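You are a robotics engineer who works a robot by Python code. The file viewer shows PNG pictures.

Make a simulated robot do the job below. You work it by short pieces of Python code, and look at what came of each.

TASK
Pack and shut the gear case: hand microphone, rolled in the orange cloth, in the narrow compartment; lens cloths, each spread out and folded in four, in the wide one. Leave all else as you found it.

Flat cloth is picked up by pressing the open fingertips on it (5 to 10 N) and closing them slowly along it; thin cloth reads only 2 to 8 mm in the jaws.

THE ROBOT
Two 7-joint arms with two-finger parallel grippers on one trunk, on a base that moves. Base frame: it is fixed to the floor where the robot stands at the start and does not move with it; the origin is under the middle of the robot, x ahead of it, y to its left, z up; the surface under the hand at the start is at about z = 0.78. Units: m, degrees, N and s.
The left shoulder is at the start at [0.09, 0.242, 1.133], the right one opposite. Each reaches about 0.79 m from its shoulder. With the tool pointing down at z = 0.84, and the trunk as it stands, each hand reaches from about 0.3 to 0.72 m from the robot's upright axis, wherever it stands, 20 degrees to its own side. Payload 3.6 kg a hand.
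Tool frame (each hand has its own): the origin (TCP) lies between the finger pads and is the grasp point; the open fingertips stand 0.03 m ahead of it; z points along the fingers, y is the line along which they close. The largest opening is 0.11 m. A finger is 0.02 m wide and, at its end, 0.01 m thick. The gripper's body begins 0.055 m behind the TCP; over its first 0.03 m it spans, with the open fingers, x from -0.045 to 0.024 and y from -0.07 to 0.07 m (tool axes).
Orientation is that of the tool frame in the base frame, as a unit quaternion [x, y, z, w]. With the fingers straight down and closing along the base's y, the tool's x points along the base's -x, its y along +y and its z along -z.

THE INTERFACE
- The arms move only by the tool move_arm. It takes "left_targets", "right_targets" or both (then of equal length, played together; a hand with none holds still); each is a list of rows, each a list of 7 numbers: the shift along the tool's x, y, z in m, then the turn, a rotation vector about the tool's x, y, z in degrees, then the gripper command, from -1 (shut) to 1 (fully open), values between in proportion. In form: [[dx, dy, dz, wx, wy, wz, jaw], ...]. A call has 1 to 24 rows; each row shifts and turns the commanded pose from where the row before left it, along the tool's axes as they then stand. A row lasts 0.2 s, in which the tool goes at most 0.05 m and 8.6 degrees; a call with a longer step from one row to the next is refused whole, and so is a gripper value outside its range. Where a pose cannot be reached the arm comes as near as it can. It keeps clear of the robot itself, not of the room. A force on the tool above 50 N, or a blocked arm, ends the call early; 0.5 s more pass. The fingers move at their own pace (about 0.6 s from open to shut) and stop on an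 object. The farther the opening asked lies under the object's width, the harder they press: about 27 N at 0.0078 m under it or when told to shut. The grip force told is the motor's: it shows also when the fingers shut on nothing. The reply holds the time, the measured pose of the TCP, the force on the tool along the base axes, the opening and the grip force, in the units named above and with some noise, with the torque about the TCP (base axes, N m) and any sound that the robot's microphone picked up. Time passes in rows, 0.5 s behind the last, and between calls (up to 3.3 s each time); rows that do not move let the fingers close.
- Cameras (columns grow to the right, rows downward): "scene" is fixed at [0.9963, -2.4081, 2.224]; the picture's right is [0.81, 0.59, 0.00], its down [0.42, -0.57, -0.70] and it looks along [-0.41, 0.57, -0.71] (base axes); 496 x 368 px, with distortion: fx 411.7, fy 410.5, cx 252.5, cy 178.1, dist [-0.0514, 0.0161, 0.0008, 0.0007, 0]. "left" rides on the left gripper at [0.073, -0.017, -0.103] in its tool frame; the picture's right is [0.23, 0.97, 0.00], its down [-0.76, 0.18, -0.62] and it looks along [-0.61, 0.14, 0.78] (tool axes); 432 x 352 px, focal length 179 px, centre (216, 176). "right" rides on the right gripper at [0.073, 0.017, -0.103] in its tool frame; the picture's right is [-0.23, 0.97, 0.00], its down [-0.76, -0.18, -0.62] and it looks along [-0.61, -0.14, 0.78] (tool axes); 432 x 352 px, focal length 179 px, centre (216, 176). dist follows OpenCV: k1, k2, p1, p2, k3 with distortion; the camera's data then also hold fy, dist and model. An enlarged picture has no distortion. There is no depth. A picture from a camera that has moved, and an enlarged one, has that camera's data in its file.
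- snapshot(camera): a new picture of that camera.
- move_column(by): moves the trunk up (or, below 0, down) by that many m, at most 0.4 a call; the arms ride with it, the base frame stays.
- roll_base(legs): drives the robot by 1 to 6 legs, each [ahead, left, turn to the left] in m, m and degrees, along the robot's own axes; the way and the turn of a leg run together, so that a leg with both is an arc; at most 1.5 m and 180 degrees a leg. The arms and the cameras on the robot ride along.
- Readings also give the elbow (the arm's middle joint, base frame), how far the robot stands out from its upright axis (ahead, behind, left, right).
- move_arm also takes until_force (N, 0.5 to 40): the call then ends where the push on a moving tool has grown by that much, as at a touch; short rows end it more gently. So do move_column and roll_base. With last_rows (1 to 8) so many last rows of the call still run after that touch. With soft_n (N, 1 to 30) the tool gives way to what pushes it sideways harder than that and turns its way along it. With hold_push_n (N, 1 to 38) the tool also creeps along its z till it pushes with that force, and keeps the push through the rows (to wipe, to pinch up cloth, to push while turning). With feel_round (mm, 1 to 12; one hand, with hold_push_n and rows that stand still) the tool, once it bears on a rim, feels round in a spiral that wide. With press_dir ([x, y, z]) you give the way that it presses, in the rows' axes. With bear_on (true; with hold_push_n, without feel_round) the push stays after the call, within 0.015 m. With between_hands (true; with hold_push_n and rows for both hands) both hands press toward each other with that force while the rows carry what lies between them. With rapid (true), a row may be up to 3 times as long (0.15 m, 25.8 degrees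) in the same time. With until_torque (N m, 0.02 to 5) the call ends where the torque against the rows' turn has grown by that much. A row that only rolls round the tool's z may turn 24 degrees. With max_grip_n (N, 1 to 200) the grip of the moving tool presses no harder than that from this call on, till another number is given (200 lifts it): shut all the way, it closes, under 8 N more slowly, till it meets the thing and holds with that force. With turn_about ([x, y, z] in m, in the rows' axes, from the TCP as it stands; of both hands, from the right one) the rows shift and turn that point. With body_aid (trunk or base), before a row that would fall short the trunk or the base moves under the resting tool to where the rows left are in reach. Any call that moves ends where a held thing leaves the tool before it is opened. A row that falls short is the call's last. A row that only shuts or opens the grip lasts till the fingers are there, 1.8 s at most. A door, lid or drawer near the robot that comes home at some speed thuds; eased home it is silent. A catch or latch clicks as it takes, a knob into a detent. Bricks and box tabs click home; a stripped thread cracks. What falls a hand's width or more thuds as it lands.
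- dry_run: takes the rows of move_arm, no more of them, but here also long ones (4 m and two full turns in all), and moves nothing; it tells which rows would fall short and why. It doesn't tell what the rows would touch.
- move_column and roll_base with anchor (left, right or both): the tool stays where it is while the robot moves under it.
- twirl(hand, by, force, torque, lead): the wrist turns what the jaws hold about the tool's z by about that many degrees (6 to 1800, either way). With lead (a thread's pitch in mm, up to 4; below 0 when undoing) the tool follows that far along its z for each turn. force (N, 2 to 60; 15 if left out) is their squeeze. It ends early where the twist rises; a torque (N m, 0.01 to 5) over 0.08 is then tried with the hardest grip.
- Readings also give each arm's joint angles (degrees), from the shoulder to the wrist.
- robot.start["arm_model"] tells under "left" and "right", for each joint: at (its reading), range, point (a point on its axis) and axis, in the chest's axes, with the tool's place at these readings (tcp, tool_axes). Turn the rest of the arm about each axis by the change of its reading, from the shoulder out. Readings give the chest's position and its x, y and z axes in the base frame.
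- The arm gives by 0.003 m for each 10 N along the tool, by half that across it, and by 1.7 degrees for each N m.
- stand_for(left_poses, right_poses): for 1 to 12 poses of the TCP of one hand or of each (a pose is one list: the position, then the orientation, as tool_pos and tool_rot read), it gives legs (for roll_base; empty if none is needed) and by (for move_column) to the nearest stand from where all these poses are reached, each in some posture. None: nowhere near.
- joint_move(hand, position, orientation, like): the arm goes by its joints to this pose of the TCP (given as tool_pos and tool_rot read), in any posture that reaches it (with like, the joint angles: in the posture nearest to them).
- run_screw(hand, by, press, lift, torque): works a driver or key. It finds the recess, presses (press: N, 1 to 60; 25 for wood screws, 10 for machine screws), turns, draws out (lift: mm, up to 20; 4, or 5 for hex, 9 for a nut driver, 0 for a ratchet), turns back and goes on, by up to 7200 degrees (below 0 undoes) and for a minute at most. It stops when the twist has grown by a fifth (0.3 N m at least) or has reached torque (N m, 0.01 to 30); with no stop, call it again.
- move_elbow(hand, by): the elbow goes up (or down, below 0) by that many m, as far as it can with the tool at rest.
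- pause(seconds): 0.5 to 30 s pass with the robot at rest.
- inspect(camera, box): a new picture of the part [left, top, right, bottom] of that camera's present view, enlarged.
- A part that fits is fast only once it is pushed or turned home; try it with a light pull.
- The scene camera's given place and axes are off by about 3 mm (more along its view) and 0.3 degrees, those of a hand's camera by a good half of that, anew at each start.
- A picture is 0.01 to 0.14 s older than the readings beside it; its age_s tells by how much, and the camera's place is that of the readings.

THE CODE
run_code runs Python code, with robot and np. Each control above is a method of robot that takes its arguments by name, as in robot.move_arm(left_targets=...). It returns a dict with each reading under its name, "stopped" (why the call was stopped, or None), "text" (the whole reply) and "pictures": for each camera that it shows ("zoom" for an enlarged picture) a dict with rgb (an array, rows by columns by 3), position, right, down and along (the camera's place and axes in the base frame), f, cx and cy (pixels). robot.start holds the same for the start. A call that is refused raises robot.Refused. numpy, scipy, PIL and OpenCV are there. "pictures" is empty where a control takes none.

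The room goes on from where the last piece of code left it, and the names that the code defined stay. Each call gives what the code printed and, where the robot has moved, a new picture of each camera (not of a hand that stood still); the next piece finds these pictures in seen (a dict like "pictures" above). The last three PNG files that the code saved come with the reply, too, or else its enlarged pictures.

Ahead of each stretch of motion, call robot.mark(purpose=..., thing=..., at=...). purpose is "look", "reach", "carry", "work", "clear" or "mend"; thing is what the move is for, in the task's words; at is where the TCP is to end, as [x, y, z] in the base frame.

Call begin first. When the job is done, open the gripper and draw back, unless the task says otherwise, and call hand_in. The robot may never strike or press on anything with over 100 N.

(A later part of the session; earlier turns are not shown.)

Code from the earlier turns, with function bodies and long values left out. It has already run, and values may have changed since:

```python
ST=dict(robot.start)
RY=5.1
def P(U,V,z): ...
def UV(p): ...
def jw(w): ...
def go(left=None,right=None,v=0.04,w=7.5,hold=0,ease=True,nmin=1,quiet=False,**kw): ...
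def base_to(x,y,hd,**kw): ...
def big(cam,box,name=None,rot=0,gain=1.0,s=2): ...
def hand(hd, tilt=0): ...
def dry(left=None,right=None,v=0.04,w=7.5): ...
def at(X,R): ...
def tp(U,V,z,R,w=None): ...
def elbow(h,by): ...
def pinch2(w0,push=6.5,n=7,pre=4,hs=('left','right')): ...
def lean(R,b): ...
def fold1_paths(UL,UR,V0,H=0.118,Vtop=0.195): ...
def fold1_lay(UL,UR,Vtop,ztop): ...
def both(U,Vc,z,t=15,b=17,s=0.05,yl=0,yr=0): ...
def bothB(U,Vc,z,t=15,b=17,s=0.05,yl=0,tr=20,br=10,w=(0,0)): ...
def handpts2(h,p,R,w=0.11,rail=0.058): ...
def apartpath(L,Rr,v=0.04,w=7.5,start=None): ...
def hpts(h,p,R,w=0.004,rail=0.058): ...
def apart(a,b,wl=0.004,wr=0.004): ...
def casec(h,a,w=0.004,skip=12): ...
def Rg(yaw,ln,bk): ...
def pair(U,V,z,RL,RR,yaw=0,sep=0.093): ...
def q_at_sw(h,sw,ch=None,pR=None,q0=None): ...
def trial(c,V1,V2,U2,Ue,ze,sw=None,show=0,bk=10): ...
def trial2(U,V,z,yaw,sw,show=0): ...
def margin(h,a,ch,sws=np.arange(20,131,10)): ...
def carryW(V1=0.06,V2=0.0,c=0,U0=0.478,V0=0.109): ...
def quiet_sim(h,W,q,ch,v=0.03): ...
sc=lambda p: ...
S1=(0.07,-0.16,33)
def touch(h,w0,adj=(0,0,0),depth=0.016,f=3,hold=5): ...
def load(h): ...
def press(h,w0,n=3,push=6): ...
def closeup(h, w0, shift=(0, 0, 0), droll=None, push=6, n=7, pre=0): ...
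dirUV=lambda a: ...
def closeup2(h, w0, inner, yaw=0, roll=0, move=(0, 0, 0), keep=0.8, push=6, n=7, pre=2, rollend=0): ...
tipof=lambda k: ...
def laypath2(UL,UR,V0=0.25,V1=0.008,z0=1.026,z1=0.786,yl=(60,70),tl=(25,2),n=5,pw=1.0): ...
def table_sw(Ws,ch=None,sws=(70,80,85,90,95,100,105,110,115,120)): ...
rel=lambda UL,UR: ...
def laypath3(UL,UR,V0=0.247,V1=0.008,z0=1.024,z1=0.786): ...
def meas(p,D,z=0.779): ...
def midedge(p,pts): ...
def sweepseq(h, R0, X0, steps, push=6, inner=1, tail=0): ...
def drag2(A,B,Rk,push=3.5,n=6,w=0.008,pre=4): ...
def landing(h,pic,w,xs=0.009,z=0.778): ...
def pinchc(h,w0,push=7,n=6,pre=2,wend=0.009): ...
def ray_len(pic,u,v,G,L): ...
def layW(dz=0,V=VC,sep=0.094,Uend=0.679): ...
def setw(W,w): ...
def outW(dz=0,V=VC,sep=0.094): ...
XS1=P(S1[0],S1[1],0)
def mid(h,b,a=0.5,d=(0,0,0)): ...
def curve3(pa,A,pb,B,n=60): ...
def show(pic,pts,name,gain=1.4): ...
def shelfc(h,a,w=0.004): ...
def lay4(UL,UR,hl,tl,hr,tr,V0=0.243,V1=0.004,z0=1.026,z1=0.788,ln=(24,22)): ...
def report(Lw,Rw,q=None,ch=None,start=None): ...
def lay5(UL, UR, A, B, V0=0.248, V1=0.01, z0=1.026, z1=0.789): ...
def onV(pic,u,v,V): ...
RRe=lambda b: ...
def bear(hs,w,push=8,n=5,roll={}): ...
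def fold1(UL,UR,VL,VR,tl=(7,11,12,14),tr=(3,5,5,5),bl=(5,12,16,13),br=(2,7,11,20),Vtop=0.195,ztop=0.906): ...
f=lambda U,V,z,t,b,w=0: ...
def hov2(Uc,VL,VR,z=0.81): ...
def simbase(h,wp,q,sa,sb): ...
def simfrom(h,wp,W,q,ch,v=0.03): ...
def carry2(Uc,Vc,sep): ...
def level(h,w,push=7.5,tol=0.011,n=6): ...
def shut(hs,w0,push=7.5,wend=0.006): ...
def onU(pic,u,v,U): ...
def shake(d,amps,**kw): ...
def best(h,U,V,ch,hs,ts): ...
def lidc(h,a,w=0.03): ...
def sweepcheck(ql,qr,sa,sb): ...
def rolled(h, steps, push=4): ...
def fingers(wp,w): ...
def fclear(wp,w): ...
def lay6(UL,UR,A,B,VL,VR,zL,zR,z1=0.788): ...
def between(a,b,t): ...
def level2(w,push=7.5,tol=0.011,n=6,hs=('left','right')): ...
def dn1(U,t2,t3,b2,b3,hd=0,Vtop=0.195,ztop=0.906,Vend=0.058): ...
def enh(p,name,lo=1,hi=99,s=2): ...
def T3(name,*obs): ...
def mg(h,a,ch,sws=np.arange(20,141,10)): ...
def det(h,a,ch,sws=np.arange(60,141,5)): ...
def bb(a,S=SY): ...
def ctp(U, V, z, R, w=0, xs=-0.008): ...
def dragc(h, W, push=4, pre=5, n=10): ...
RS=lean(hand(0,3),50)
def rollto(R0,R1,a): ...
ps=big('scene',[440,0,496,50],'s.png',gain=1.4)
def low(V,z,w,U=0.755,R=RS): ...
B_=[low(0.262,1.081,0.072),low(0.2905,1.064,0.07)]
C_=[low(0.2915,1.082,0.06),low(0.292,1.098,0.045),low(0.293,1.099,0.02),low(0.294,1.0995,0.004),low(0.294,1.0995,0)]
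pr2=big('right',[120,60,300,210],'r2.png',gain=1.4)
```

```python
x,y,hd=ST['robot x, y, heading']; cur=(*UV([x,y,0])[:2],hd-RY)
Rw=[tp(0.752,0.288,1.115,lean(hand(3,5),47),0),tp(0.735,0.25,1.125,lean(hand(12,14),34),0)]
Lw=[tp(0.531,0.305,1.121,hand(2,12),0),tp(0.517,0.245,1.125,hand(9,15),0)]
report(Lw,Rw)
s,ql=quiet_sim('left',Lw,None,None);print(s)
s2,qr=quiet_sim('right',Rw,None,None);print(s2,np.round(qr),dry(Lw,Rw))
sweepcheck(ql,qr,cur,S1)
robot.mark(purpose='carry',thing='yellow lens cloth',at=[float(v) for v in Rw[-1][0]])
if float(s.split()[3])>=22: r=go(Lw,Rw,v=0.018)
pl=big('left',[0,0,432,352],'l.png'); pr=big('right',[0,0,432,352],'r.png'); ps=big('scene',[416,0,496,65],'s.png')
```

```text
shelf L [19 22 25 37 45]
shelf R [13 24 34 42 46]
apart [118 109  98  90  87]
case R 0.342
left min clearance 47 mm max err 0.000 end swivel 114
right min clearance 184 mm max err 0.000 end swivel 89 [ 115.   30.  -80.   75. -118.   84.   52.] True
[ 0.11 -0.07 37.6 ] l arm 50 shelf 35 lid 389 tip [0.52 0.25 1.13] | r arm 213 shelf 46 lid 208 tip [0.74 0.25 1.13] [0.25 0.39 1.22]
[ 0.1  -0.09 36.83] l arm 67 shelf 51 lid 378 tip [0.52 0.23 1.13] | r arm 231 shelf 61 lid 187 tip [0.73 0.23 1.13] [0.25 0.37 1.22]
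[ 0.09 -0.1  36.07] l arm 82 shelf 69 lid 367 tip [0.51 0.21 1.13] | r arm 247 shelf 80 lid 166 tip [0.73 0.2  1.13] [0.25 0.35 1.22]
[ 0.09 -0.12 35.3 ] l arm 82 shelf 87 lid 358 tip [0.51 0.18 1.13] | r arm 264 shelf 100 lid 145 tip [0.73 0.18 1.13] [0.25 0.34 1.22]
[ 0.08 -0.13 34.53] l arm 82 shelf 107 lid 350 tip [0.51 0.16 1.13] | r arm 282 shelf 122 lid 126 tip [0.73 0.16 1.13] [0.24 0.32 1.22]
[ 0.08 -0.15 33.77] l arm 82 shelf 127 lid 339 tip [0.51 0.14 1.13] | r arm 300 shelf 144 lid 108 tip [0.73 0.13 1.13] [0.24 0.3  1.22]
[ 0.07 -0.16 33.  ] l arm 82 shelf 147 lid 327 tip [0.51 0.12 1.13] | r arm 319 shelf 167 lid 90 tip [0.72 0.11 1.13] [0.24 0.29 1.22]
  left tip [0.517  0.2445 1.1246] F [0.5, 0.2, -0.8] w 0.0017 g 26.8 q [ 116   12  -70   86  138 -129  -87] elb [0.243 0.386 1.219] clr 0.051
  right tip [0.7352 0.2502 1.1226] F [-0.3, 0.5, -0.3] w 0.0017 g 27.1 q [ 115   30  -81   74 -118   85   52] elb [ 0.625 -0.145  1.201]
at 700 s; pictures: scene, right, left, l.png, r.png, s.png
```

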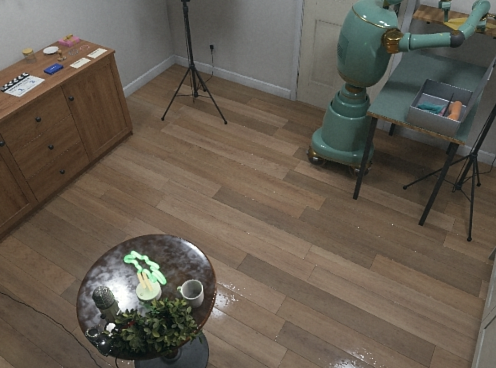

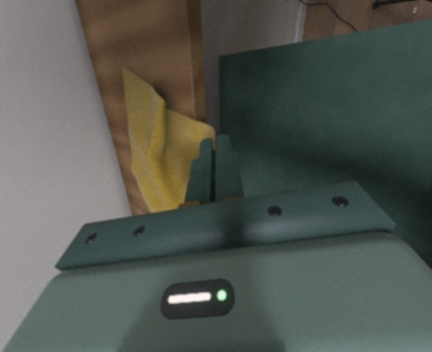

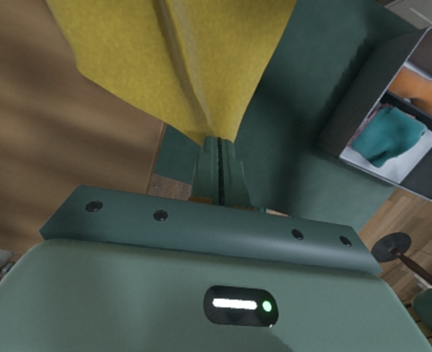

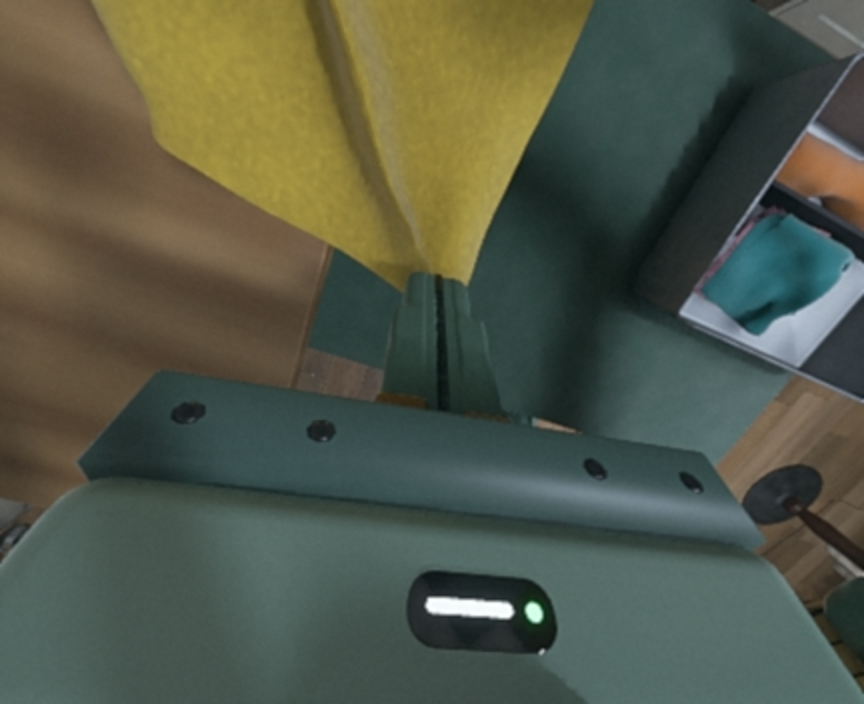

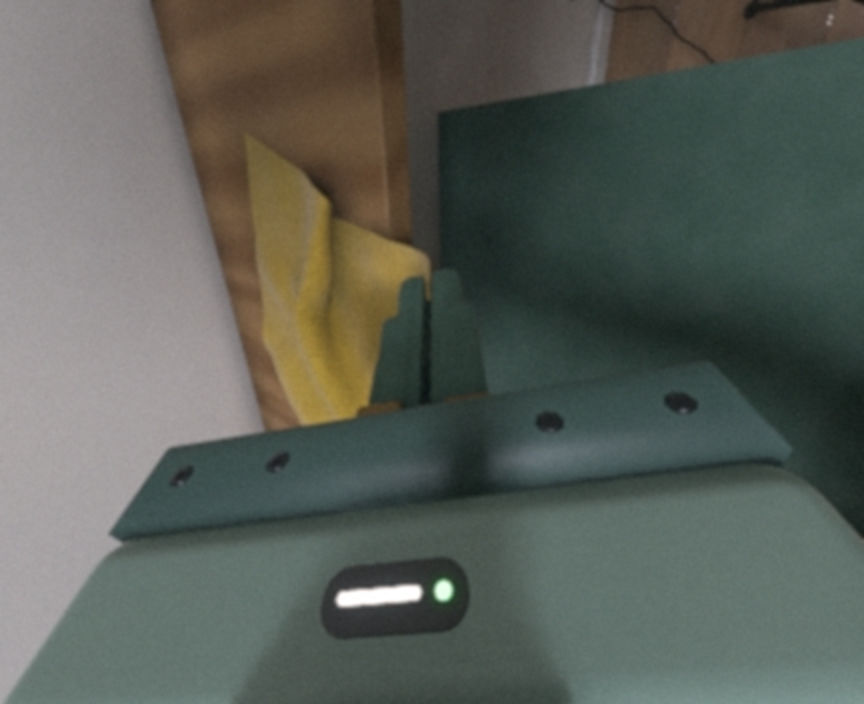

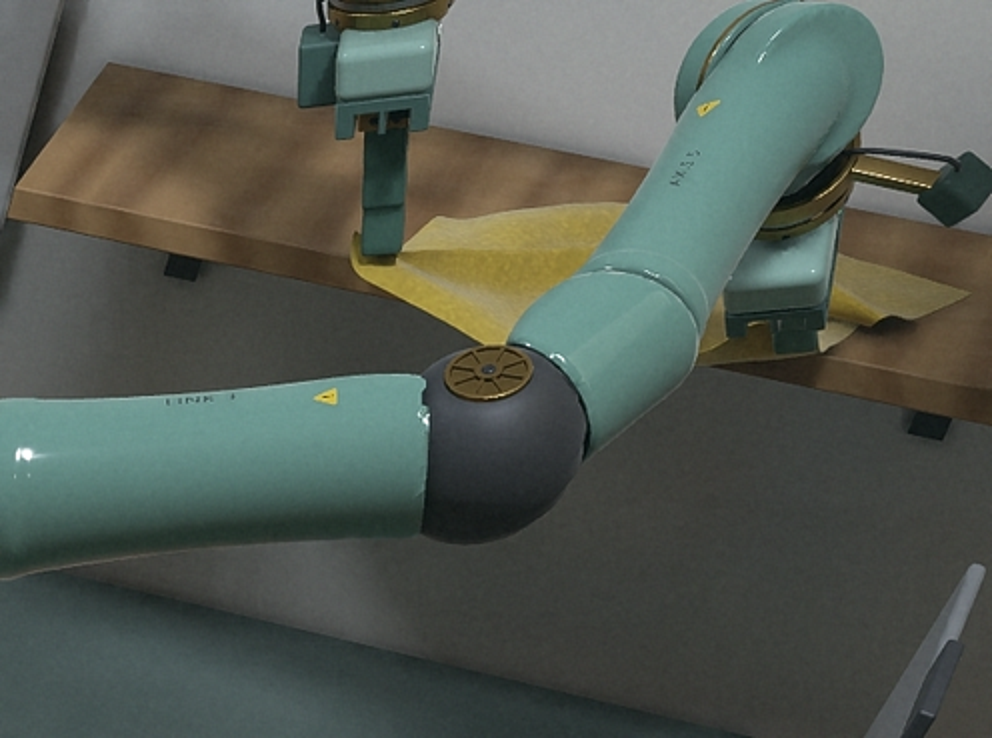

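```python
robot.mark(purpose='carry',thing='yellow lens cloth',at=[float(v) for v in P(0.51,0.12,1.15)])
r=base_to(XS1[0],XS1[1],S1[2]+RY)
```

```text
left tip [0.5061 0.1217 1.1255] F [0.7, -0.3, -0.3] w 0.0017 g 26.5 q [ 116   12  -70   85  138 -129  -88] elb [0.244 0.284 1.219] clr 0.084
  right tip [0.7231 0.1089 1.1237] F [-0.2, -0.2, 0.0] w 0.0017 g 27.1 q [ 115   30  -81   75 -118   84   52] elb [ 0.583 -0.276  1.201] 
[0.0867, -0.156, 38.1] [0.7, 0.29, 0.35, 0.45]
at 701 s; pictures: scene, right, left
```

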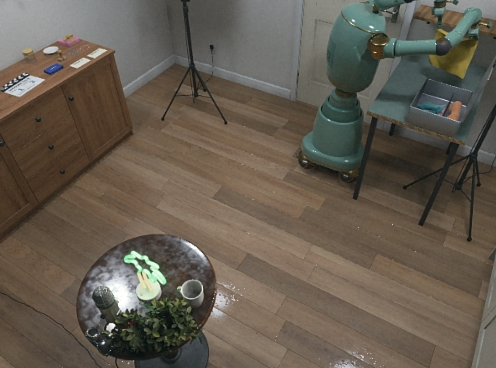

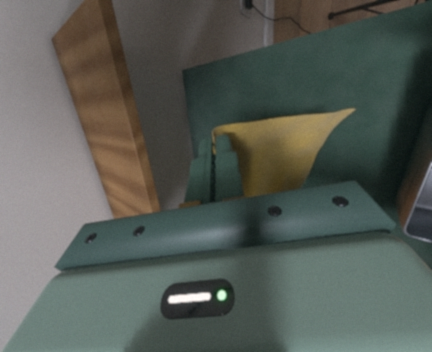

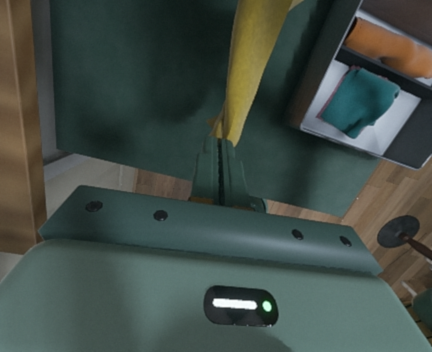

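```python
pl=big('left',[0,0,432,352],'l.png'); pr=big('right',[0,0,432,352],'r.png'); ps=big('scene',[376,0,496,100],'s.png')
```

```text
at 704 s; pictures: l.png, r.png, s.png
```

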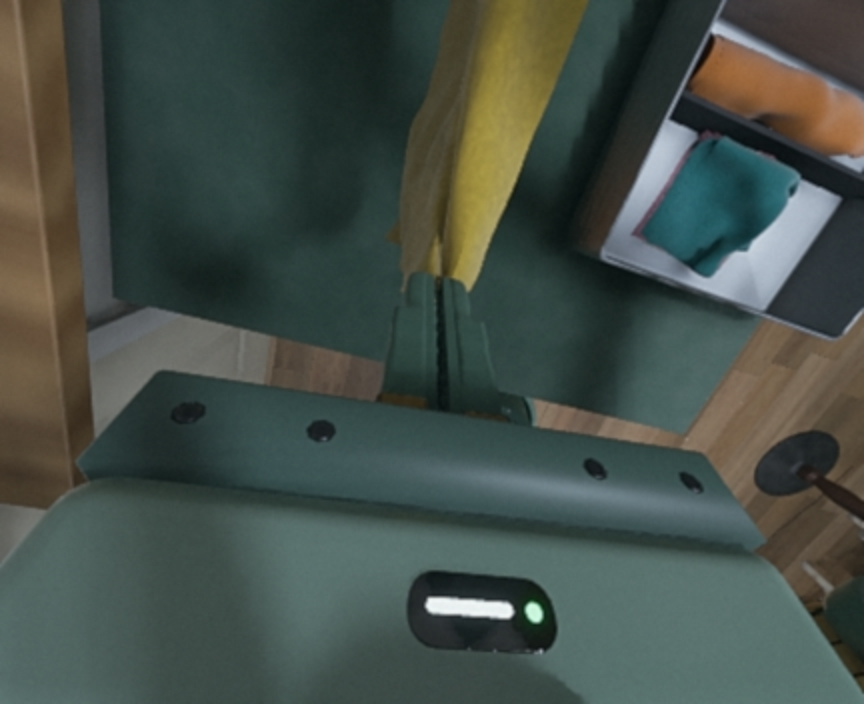

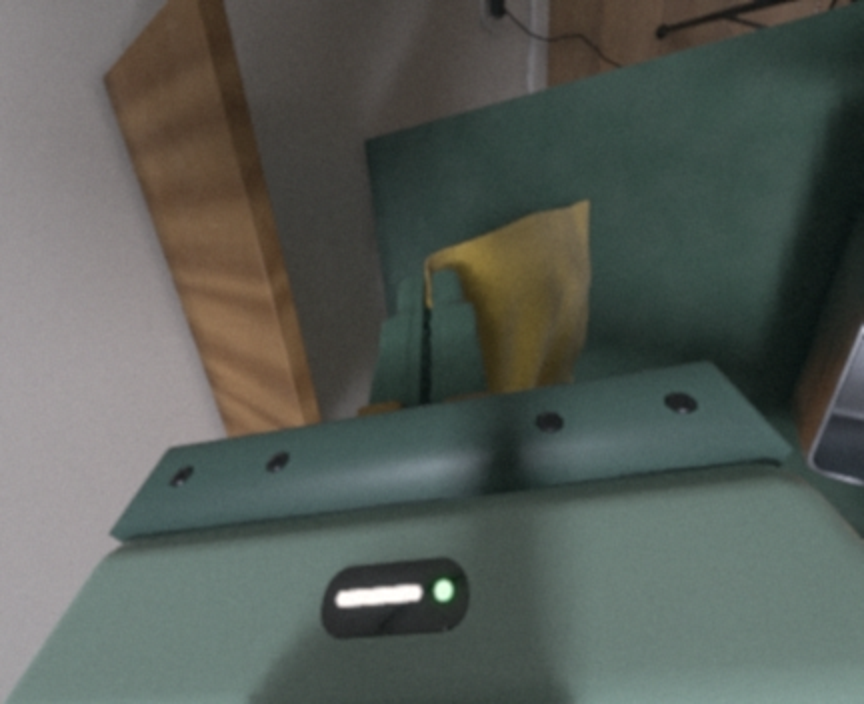

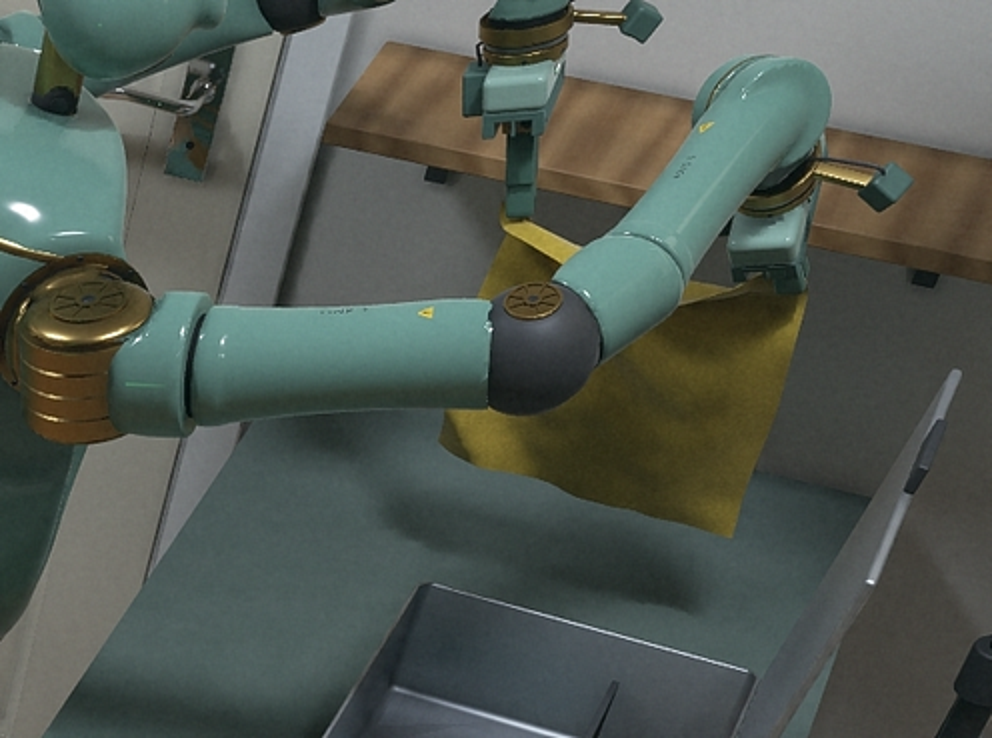

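```python
a=T3('BR',(ps,732,539),(pr,588,201));b=T3('BL',(ps,439,443),(pl,388,238));print(np.linalg.norm(a-b))
print(onV(ps,580,497,0.12),onV(ps,807,290,0.115),onV(ps,502,222,0.11))
```

```text
BR [0.752 0.112 0.895] [0.0011, 0.0011]
BL [0.495 0.152 0.896] [0.0002, 0.0002]
0.26029324194186937
[0.625  0.12   0.8951] [0.7344 0.115  1.1148] [0.4931 0.11   1.119 ]
at 704 s; pictures: none, as the robot has not moved
```

```python
SHU=0.95
LL,LR=lay6(0.366,0.590,((22,22,20),(10,15,0)),((16,26,23),(4,24,-7)),(0.252,0.027),(0.252,0.024),1.014,1.014,z1=0.816)
ML_=[tp(0.435,0.14,1.085,lean(hand(15,19),6),0),tp(0.377,0.20,1.036,lean(hand(21,22),16),0),LL[0]]
MR_=[tp(0.655,0.132,1.085,lean(hand(14,22),28),0),tp(0.599,0.198,1.036,lean(hand(16,26),24),0),LR[0]]
report(ML_,MR_)
s,ql=quiet_sim('left',ML_,None,None);print(s,np.round(ql))
s2,qr=quiet_sim('right',MR_,None,None);print(s2,np.round(qr))
st={'left':LL[0][:2],'right':LR[0][:2]}
report(LL[1:],LR[1:],start=st)
print(simfrom('left',LL[0],LL[1:],ql,None)); print(dry(ML_+LL[1:],MR_+LR[1:]))
```

```text
shelf L [152 147 141 135 125 112  96  81  62  41  30]
shelf R [174 167 159 150 139 123 106  90  69  44  31]
apart [88 89 90 89 84 81 78 76 74 71 70]
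case R 0.238
left min clearance 54 mm max err 0.000 end swivel 110 [ 112.   43.  -87.  134.  116. -130.  -61.]
right min clearance 121 mm max err 0.000 end swivel 120 [ 110.    3.  -92.   73. -138.   83.   74.]
shelf L [ 34  49  64  82 102 121 139 159 177 194 211 230 237]
shelf R [ 37  51  65  82 102 119 137 156 176 187 197 208 215]
apart [68 65 61 58 56 54 52 50 49 46 44 43 42]
case R 0.044
('left min clearance 28 mm max err 0.000 end swivel 104', array([  80.0542,   15.7586,  -94.1765,  127.0637,   90.67  , -114.9442,  -54.9863]))
True
at 705 s; pictures: scene
```

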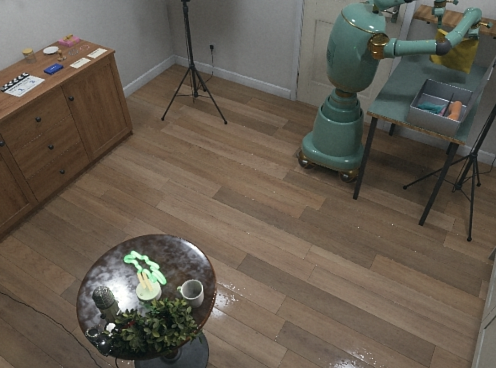

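```python
robot.mark(purpose='carry',thing='yellow lens cloth',at=[float(v) for v in LL[0][0]])
r=go(ML_,MR_,v=0.022,hold=3)
print(quiet_sim('left',LL[1:],None,None)[0])
pl=big('left',[0,0,432,352],'l.png',gain=1.3); pr=big('right',[0,0,432,352],'r.png',gain=1.3); ps=big('scene',[396,20,476,85],'s.png',gain=1.3)
```

```text
left tip [0.3657 0.2533 1.0138] F [0.2, 0.0, -0.3] w 0.0017 g 26.6 q [ 112   43  -87  134  117 -130  -62] elb [0.113 0.383 1.178] clr 0.053
  right tip [0.5904 0.2531 1.0123] F [-0.2, 0.1, -0.2] w 0.0017 g 27.1 q [ 109    4  -92   73 -139   83   74] elb [ 0.534 -0.136  1.174] 
left min clearance 27 mm max err 0.000 end swivel 104
at 709 s; pictures: scene, right, left, l.png, r.png, s.png
```

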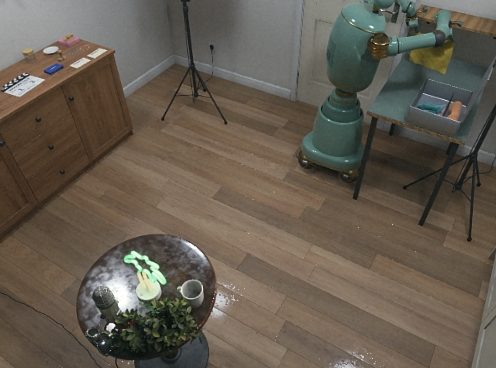

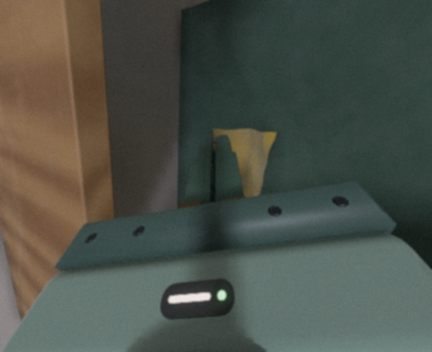

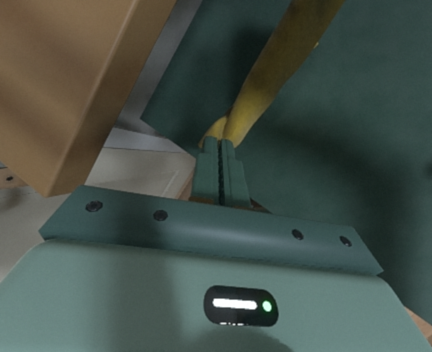

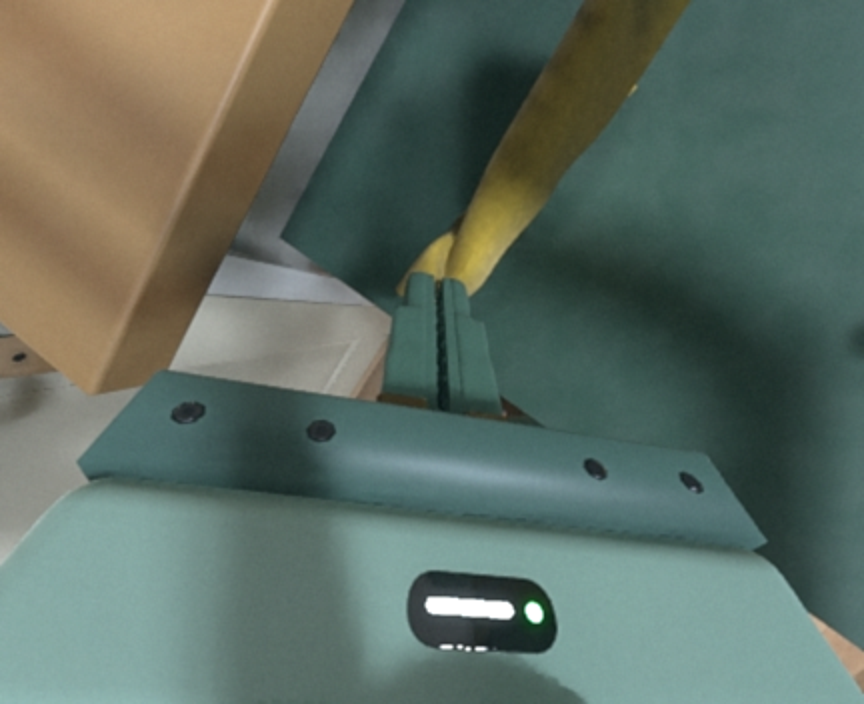

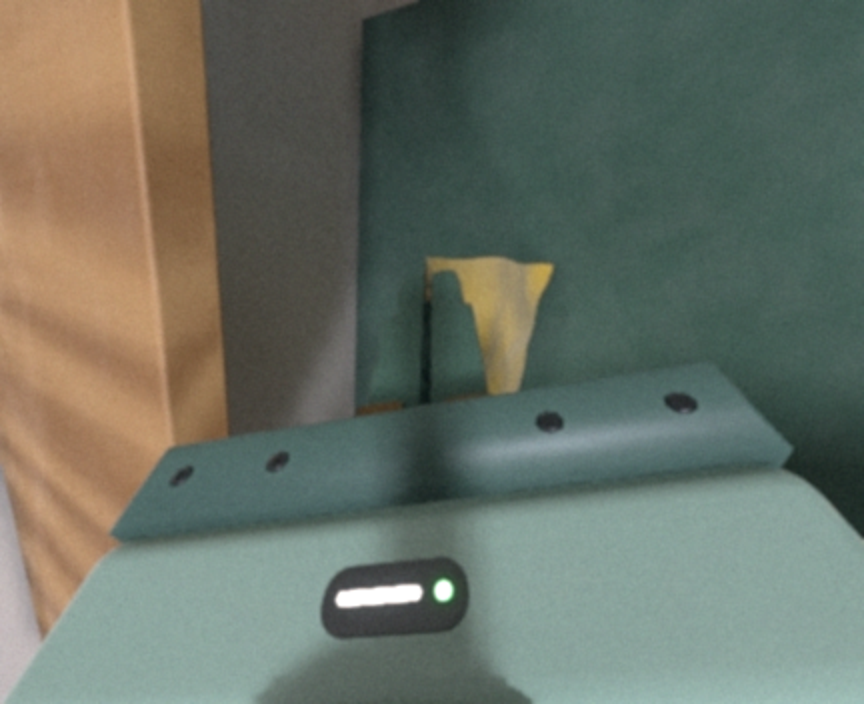

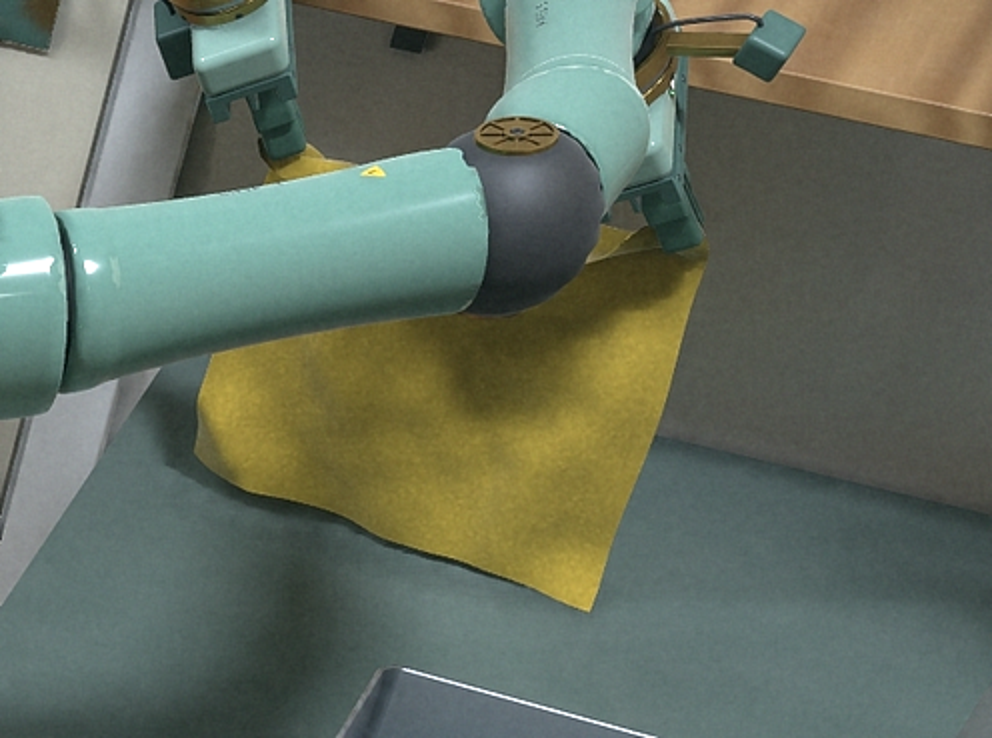

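```python
Vs=(0.222,0.170,0.117,0.066,0.018);zs=(1.016,0.972,0.918,0.865,0.816);al=(0.1,0.3,0.55,0.8,1)
kL=lambda a:np.array((22,22,20))+(np.array((10,15,0))-np.array((22,22,20)))*a
kR=lambda a:np.array((16,26,23))+(np.array((4,24,-9))-np.array((16,26,23)))*a
Lw=[tp(0.366-0.002*a,V+0.002*a,z,lean(hand(*kL(a)[:2]),kL(a)[2]),0) for V,z,a in zip(Vs,zs,al)]
Rw=[tp(0.590+0.001*a,V-0.002*a,z,lean(hand(*kR(a)[:2]),kR(a)[2]),0) for V,z,a in zip(Vs,zs,al)]
report(Lw,Rw);s,_=quiet_sim('left',Lw,None,None);print(s,dry(Lw,Rw))
robot.mark(purpose='work',thing='spread out the yellow lens cloth',at=[float(v) for v in Lw[-1][0]])
if float(s.split()[3])>=20: r=go(Lw,Rw,v=0.018,hold=1)
pl=big('left',[0,0,432,352],'l.png',gain=1.3); pr=big('right',[0,0,432,352],'r.png',gain=1.3); ps2=big('scene',[394,60,450,94],'s.png',gain=1.4)
```

```text
shelf L [ 40  58  71  86 101 118 137 153 170 188 203 219 237 244]
shelf R [ 41  59  72  86 100 117 132 148 165 183 190 199 210 216]
apart [69 65 62 60 57 55 54 53 52 49 47 46 45 45]
case R 0.039
left min clearance 21 mm max err 0.000 end swivel 105 True
  left tip [0.3651 0.0203 0.8165] F [0.8, 0.4, -0.3] w 0.0017 g 27.7 q [  81   14  -96  127   91 -115  -53] elb [0.232 0.289 1.022] clr 0.037
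  right tip [0.5908 0.0145 0.8168] F [-0.2, 0.5, -0.1] w 0.0017 g 26.7 q [ 103   20 -113  100 -143  101   81] elb [ 0.578 -0.217  1.129]
at 713 s; pictures: scene, right, left, l.png, r.png, s.png
```

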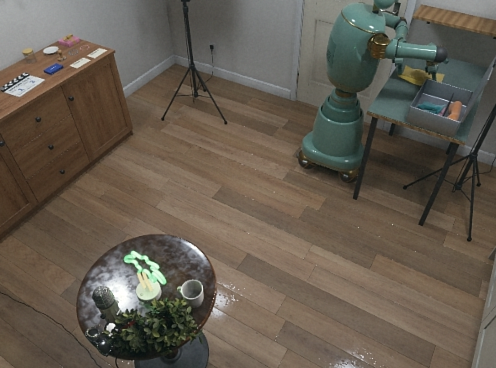

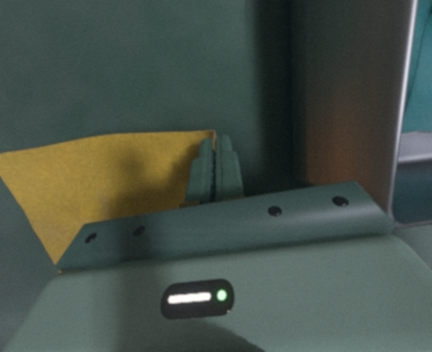

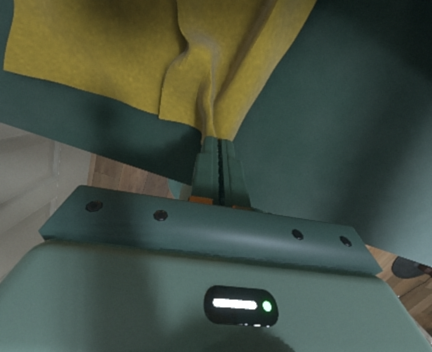

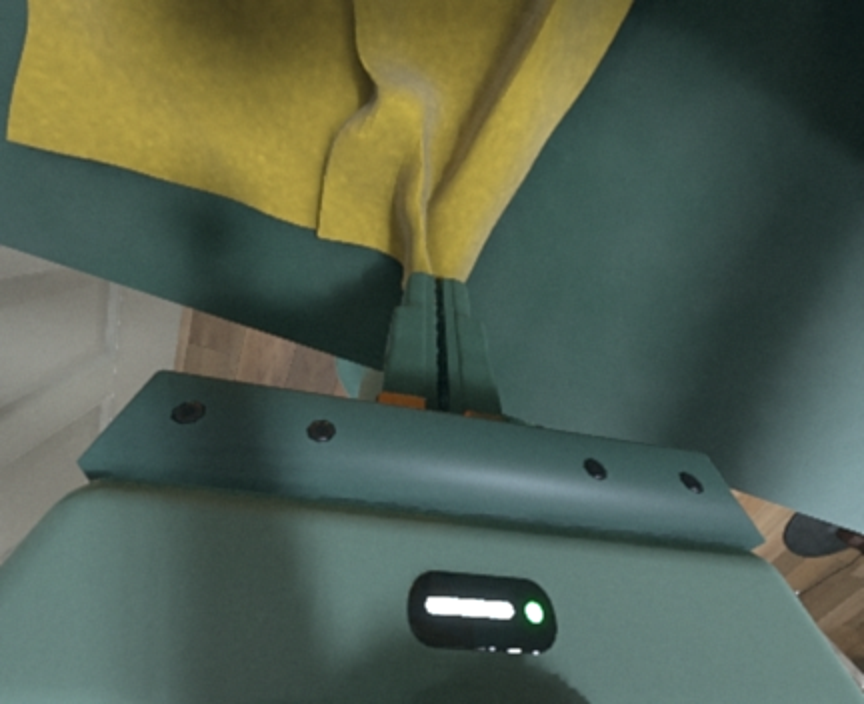

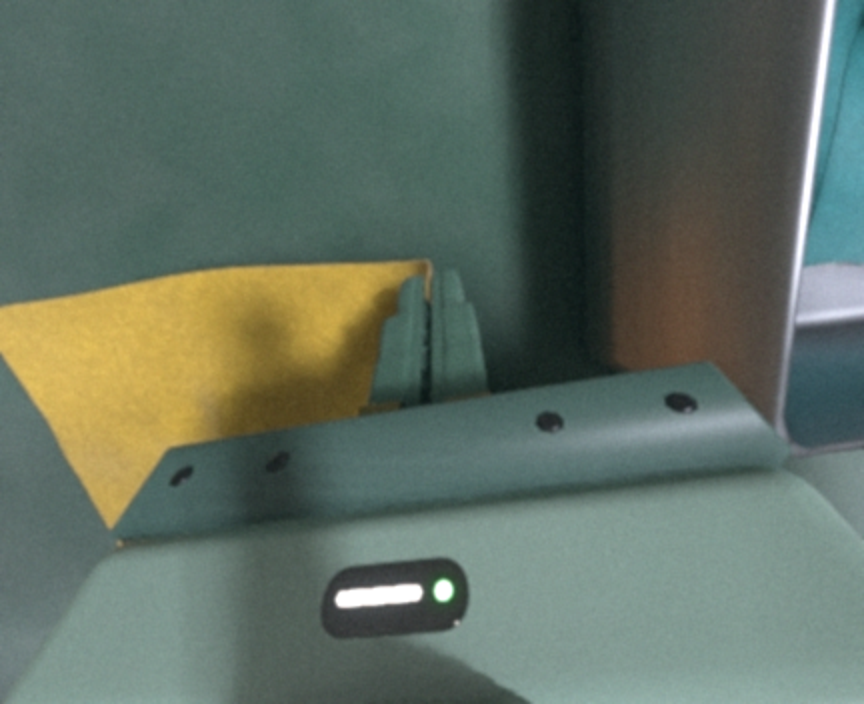

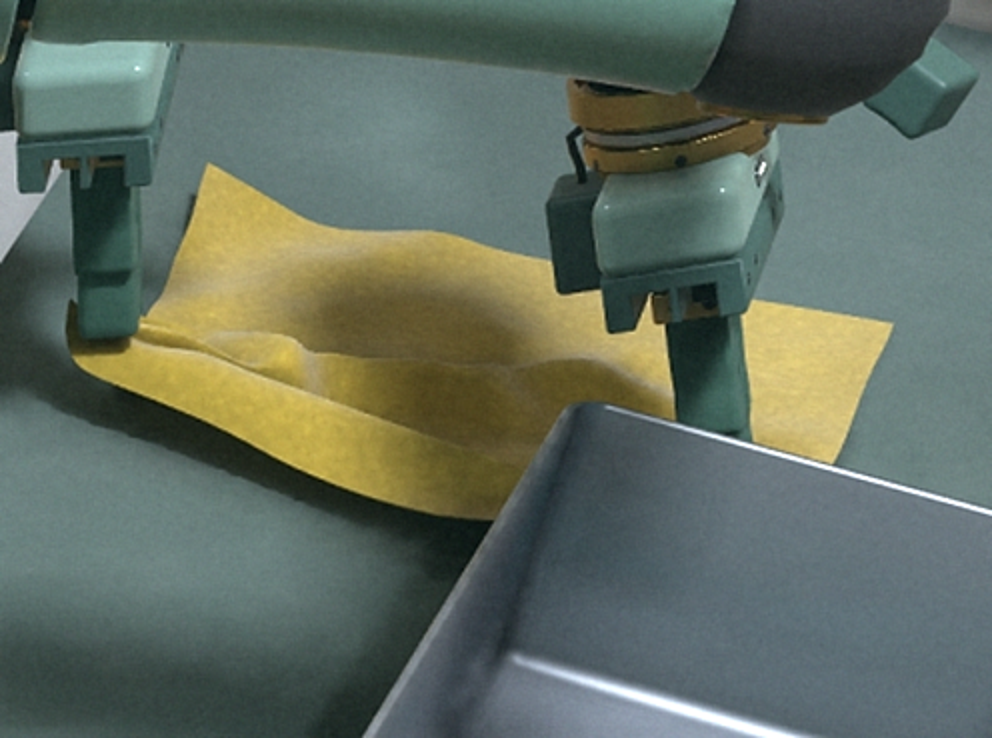

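```python
T3('BL',(pl,7,141),(ps2,209,163))
meas(pl,{'BL':(7,141),'b':(30,0),'side1':(200,190),'side2':(317,228),'wave':(317,237,0.79),'side3':(400,262,0.80),'flap':(632,0,0.80)})
meas(pr,{'BR':(-3,307),'side1':(215,268),'b':(50,425)})
meas(ps2,{'BR':(893,323),'bmid':(440,232),'b2':(310,222),'side':(832,462),'flap':(440,515,0.795)})
pl2=big('left',[130,0,300,160],'l2.png',gain=1.5)
```

```text
BL [0.354 0.194 0.796] [0.0003, 0.0003]
  BL [0.349 0.209 0.779];  b [0.403 0.2   0.779];  side1 [0.361 0.132 0.779];  side2 [0.365 0.079 0.779];  wave [0.363 0.076 0.79 ];  side3 [0.369 0.037 0.8  ];  flap [ 0.488 -0.007  0.8  ];
  BR [0.612 0.228 0.779];  side1 [0.616 0.119 0.779];  b [0.547 0.227 0.779];
  BR [0.61  0.236 0.779];  bmid [0.442 0.218 0.779];  b2 [0.396 0.2   0.779];  side [0.614 0.123 0.779];  flap [ 0.5   -0.014  0.795];
at 713 s; pictures: l2.png
```

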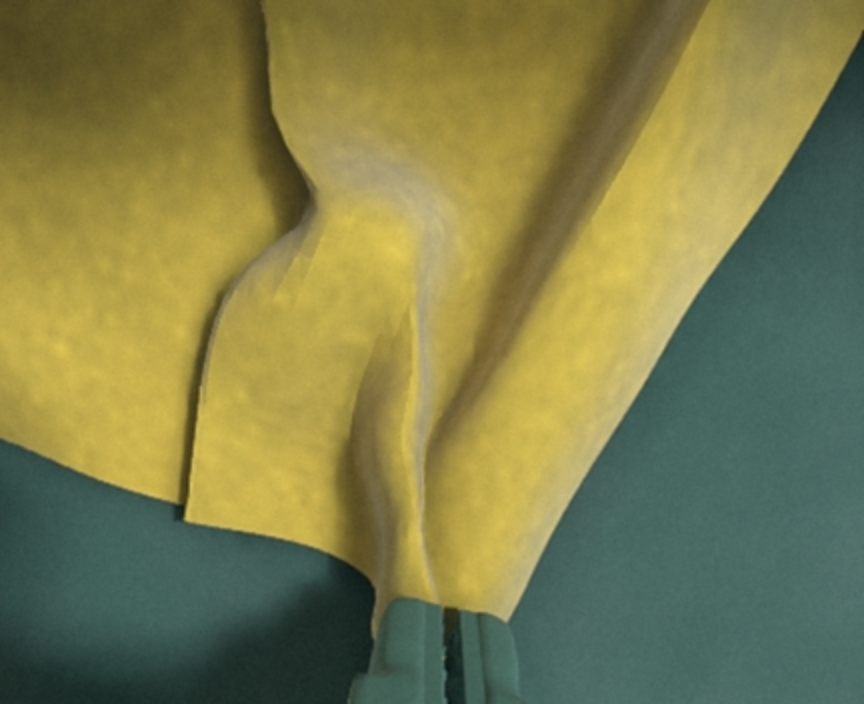

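```python
Lw=[tp(0.362,0.004,0.823,lean(hand(14,17),0),0),tp(0.360,-0.016,0.817,lean(hand(16,17),0),0)]
Rw=[tp(0.591,0.007,0.821,lean(hand(4,24),-11),0),tp(0.591,-0.001,0.817,lean(hand(4,24),-13),0)]
report(Lw,Rw);s,_=quiet_sim('left',Lw,None,None);print(s,dry(Lw,Rw))
if float(s.split()[3])>=20: r=go(Lw,Rw,v=0.01,hold=2)
pl=big('left',[0,0,432,352],'l.png',gain=1.3); pr=big('right',[0,0,432,352],'r.png',gain=1.3); ps2=big('scene',[392,60,450,96],'s.png',gain=1.4)
```

```text
shelf L [251 267 277]
shelf R [218 219 220]
apart [50 59 62]
case R 0.028
DRY 2 rows: left hand would fall short: row 2 (row 2: the arm would meet the robot's body; short by 0.007 m and 1.0 degrees; the last pose is in reach with the trunk moved by 0.05 m; with body_aid the robot looks for a place from which the rows are in reach)
left min clearance 22 mm max err 0.000 end swivel 110 False
  > left hand out of reach, approached as far as the arm can: row 5 (row 5: the arm would meet the robot's body; short by 0.005 m and 0.0 degrees)
  left tip [ 0.3611 -0.0094  0.8195] F [1.3, 0.1, -0.2] w 0.0017 g 27.0 q [  84    7  -99  126   93 -118  -39] elb [0.259 0.259 1.031] clr 0.020
  right tip [ 0.591  -0.0002  0.8169] F [-0.7, 0.5, -0.1] w 0.0017 g 26.9 q [ 104   19 -115   99 -141  104   78] elb [ 0.576 -0.213  1.134]
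at 715 s; pictures: scene, right, left, l.png, r.png, s.png
```

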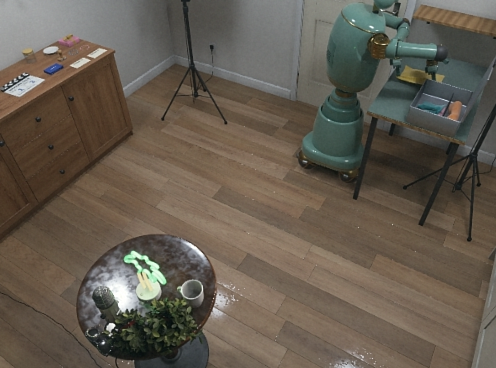

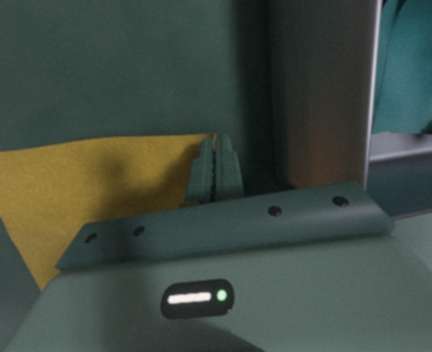

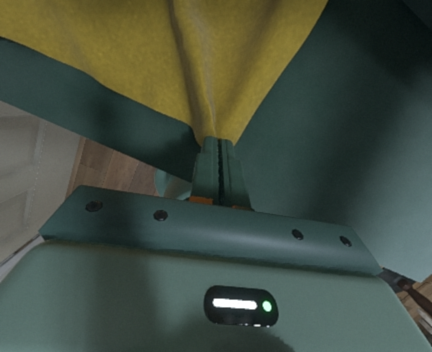

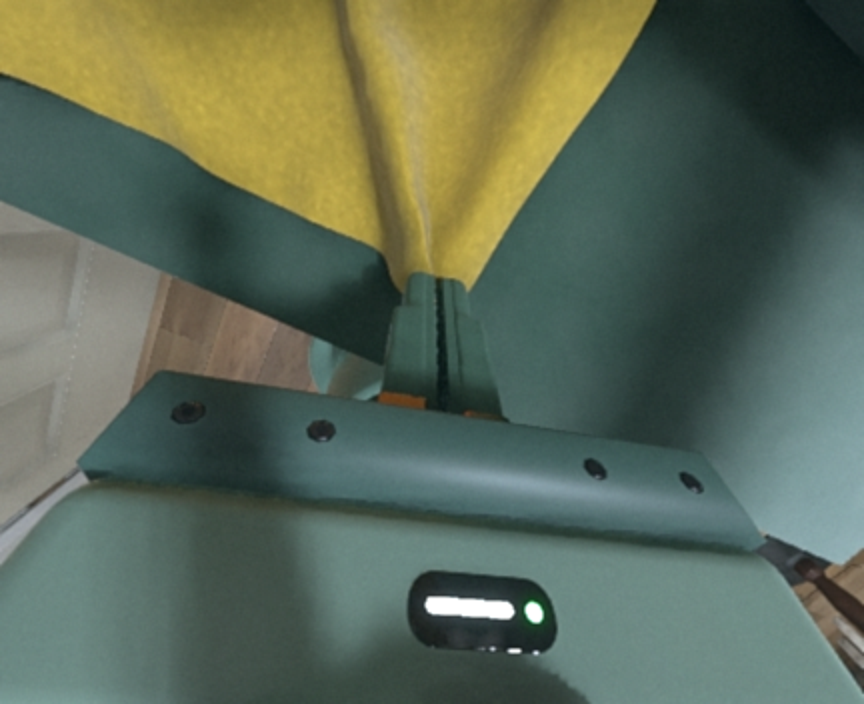

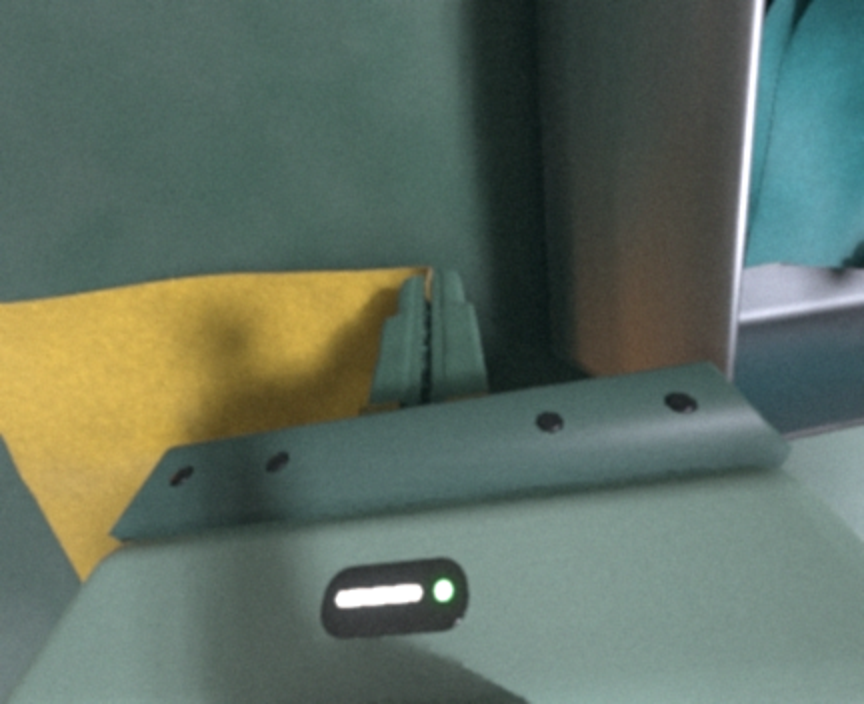

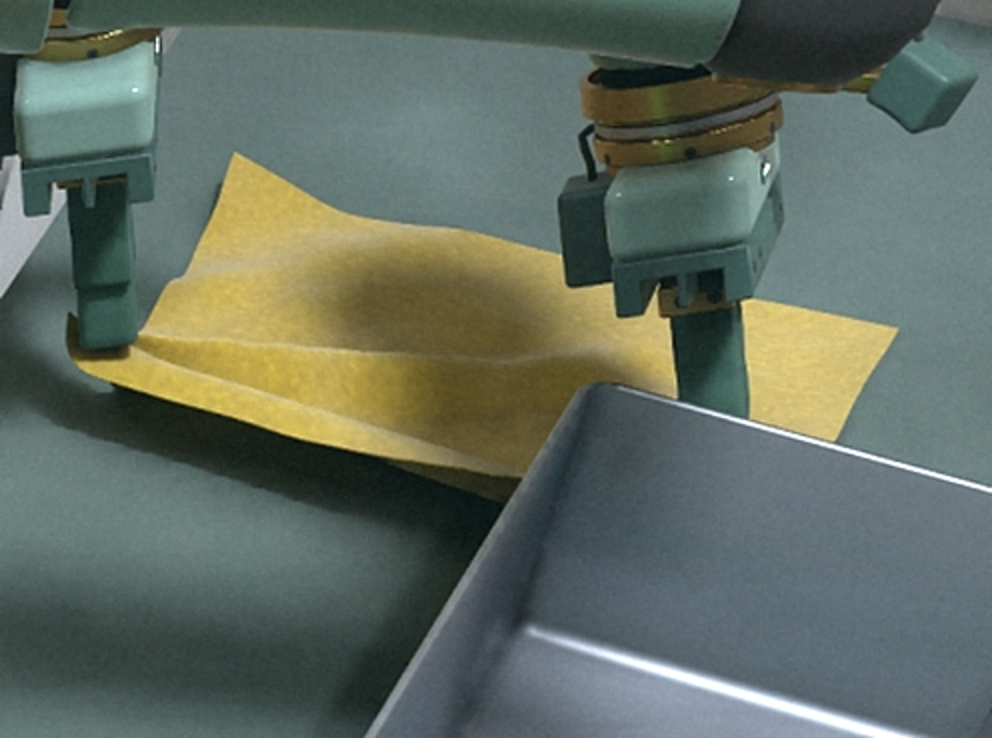

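```python
for hd,t,b in((10,11,-3),(8,9,-4),(6,9,-6),(4,12,-6)):
    Lw=[tp(0.360,-0.013,0.802,lean(hand((16+hd)/2,(17+t)/2),b/2),0),tp(0.3595,-0.017,0.788,lean(hand(hd,t),b),0)]
    Rw=[tp(0.591,-0.003,0.802,lean(hand(4,24),-14),0),tp(0.591,-0.005,0.789,lean(hand(3,24),-15),0)]
    print(hd,t,b,quiet_sim('left',Lw,None,None)[0],dry(Lw,Rw),round(apart(Lw[-1],Rw[-1]),3))
```

```text
10 11 -3 left min clearance 41 mm max err 0.000 end swivel 103 True 0.044
8 9 -4 left min clearance 32 mm max err 0.000 end swivel 102 True 0.039
6 9 -6 left min clearance 34 mm max err 0.000 end swivel 100 True 0.039
4 12 -6 left min clearance 35 mm max err 0.000 end swivel 100 True 0.044
at 715 s; pictures: scene
```

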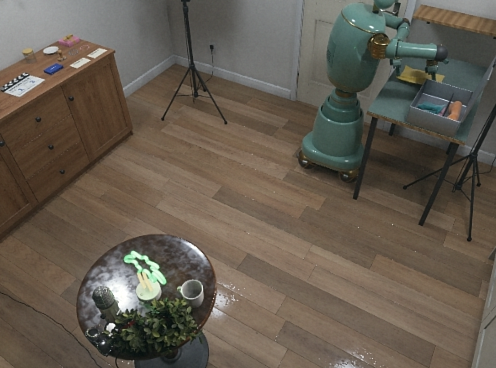

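```python
Lw=[tp(0.360,-0.013,0.802,lean(hand(13,14),-2),0),tp(0.3595,-0.018,0.788,lean(hand(10,11),-4),0)]
if dry(Lw,Rw): r=go(Lw,Rw,v=0.01,hold=1)
pl=big('left',[0,0,432,352],'l.png',gain=1.3); pr=big('right',[0,0,432,352],'r.png',gain=1.3); ps2=big('scene',[390,60,450,98],'s.png',gain=1.4)
```

```text
left tip [ 0.3587 -0.0188  0.7884] F [1.0, 0.3, -0.3] w 0.0017 g 27.3 q [  75   10  -95  122   88 -111  -56] elb [0.233 0.266 0.991] clr 0.061
  right tip [ 0.5899 -0.0059  0.7913] F [-2.1, -1.2, 5.2] w 0.0017 g 26.8 q [ 101   18 -117   97 -142  103   79] elb [ 0.573 -0.206  1.118]
at 717 s; pictures: scene, right, left, l.png, r.png, s.png
```

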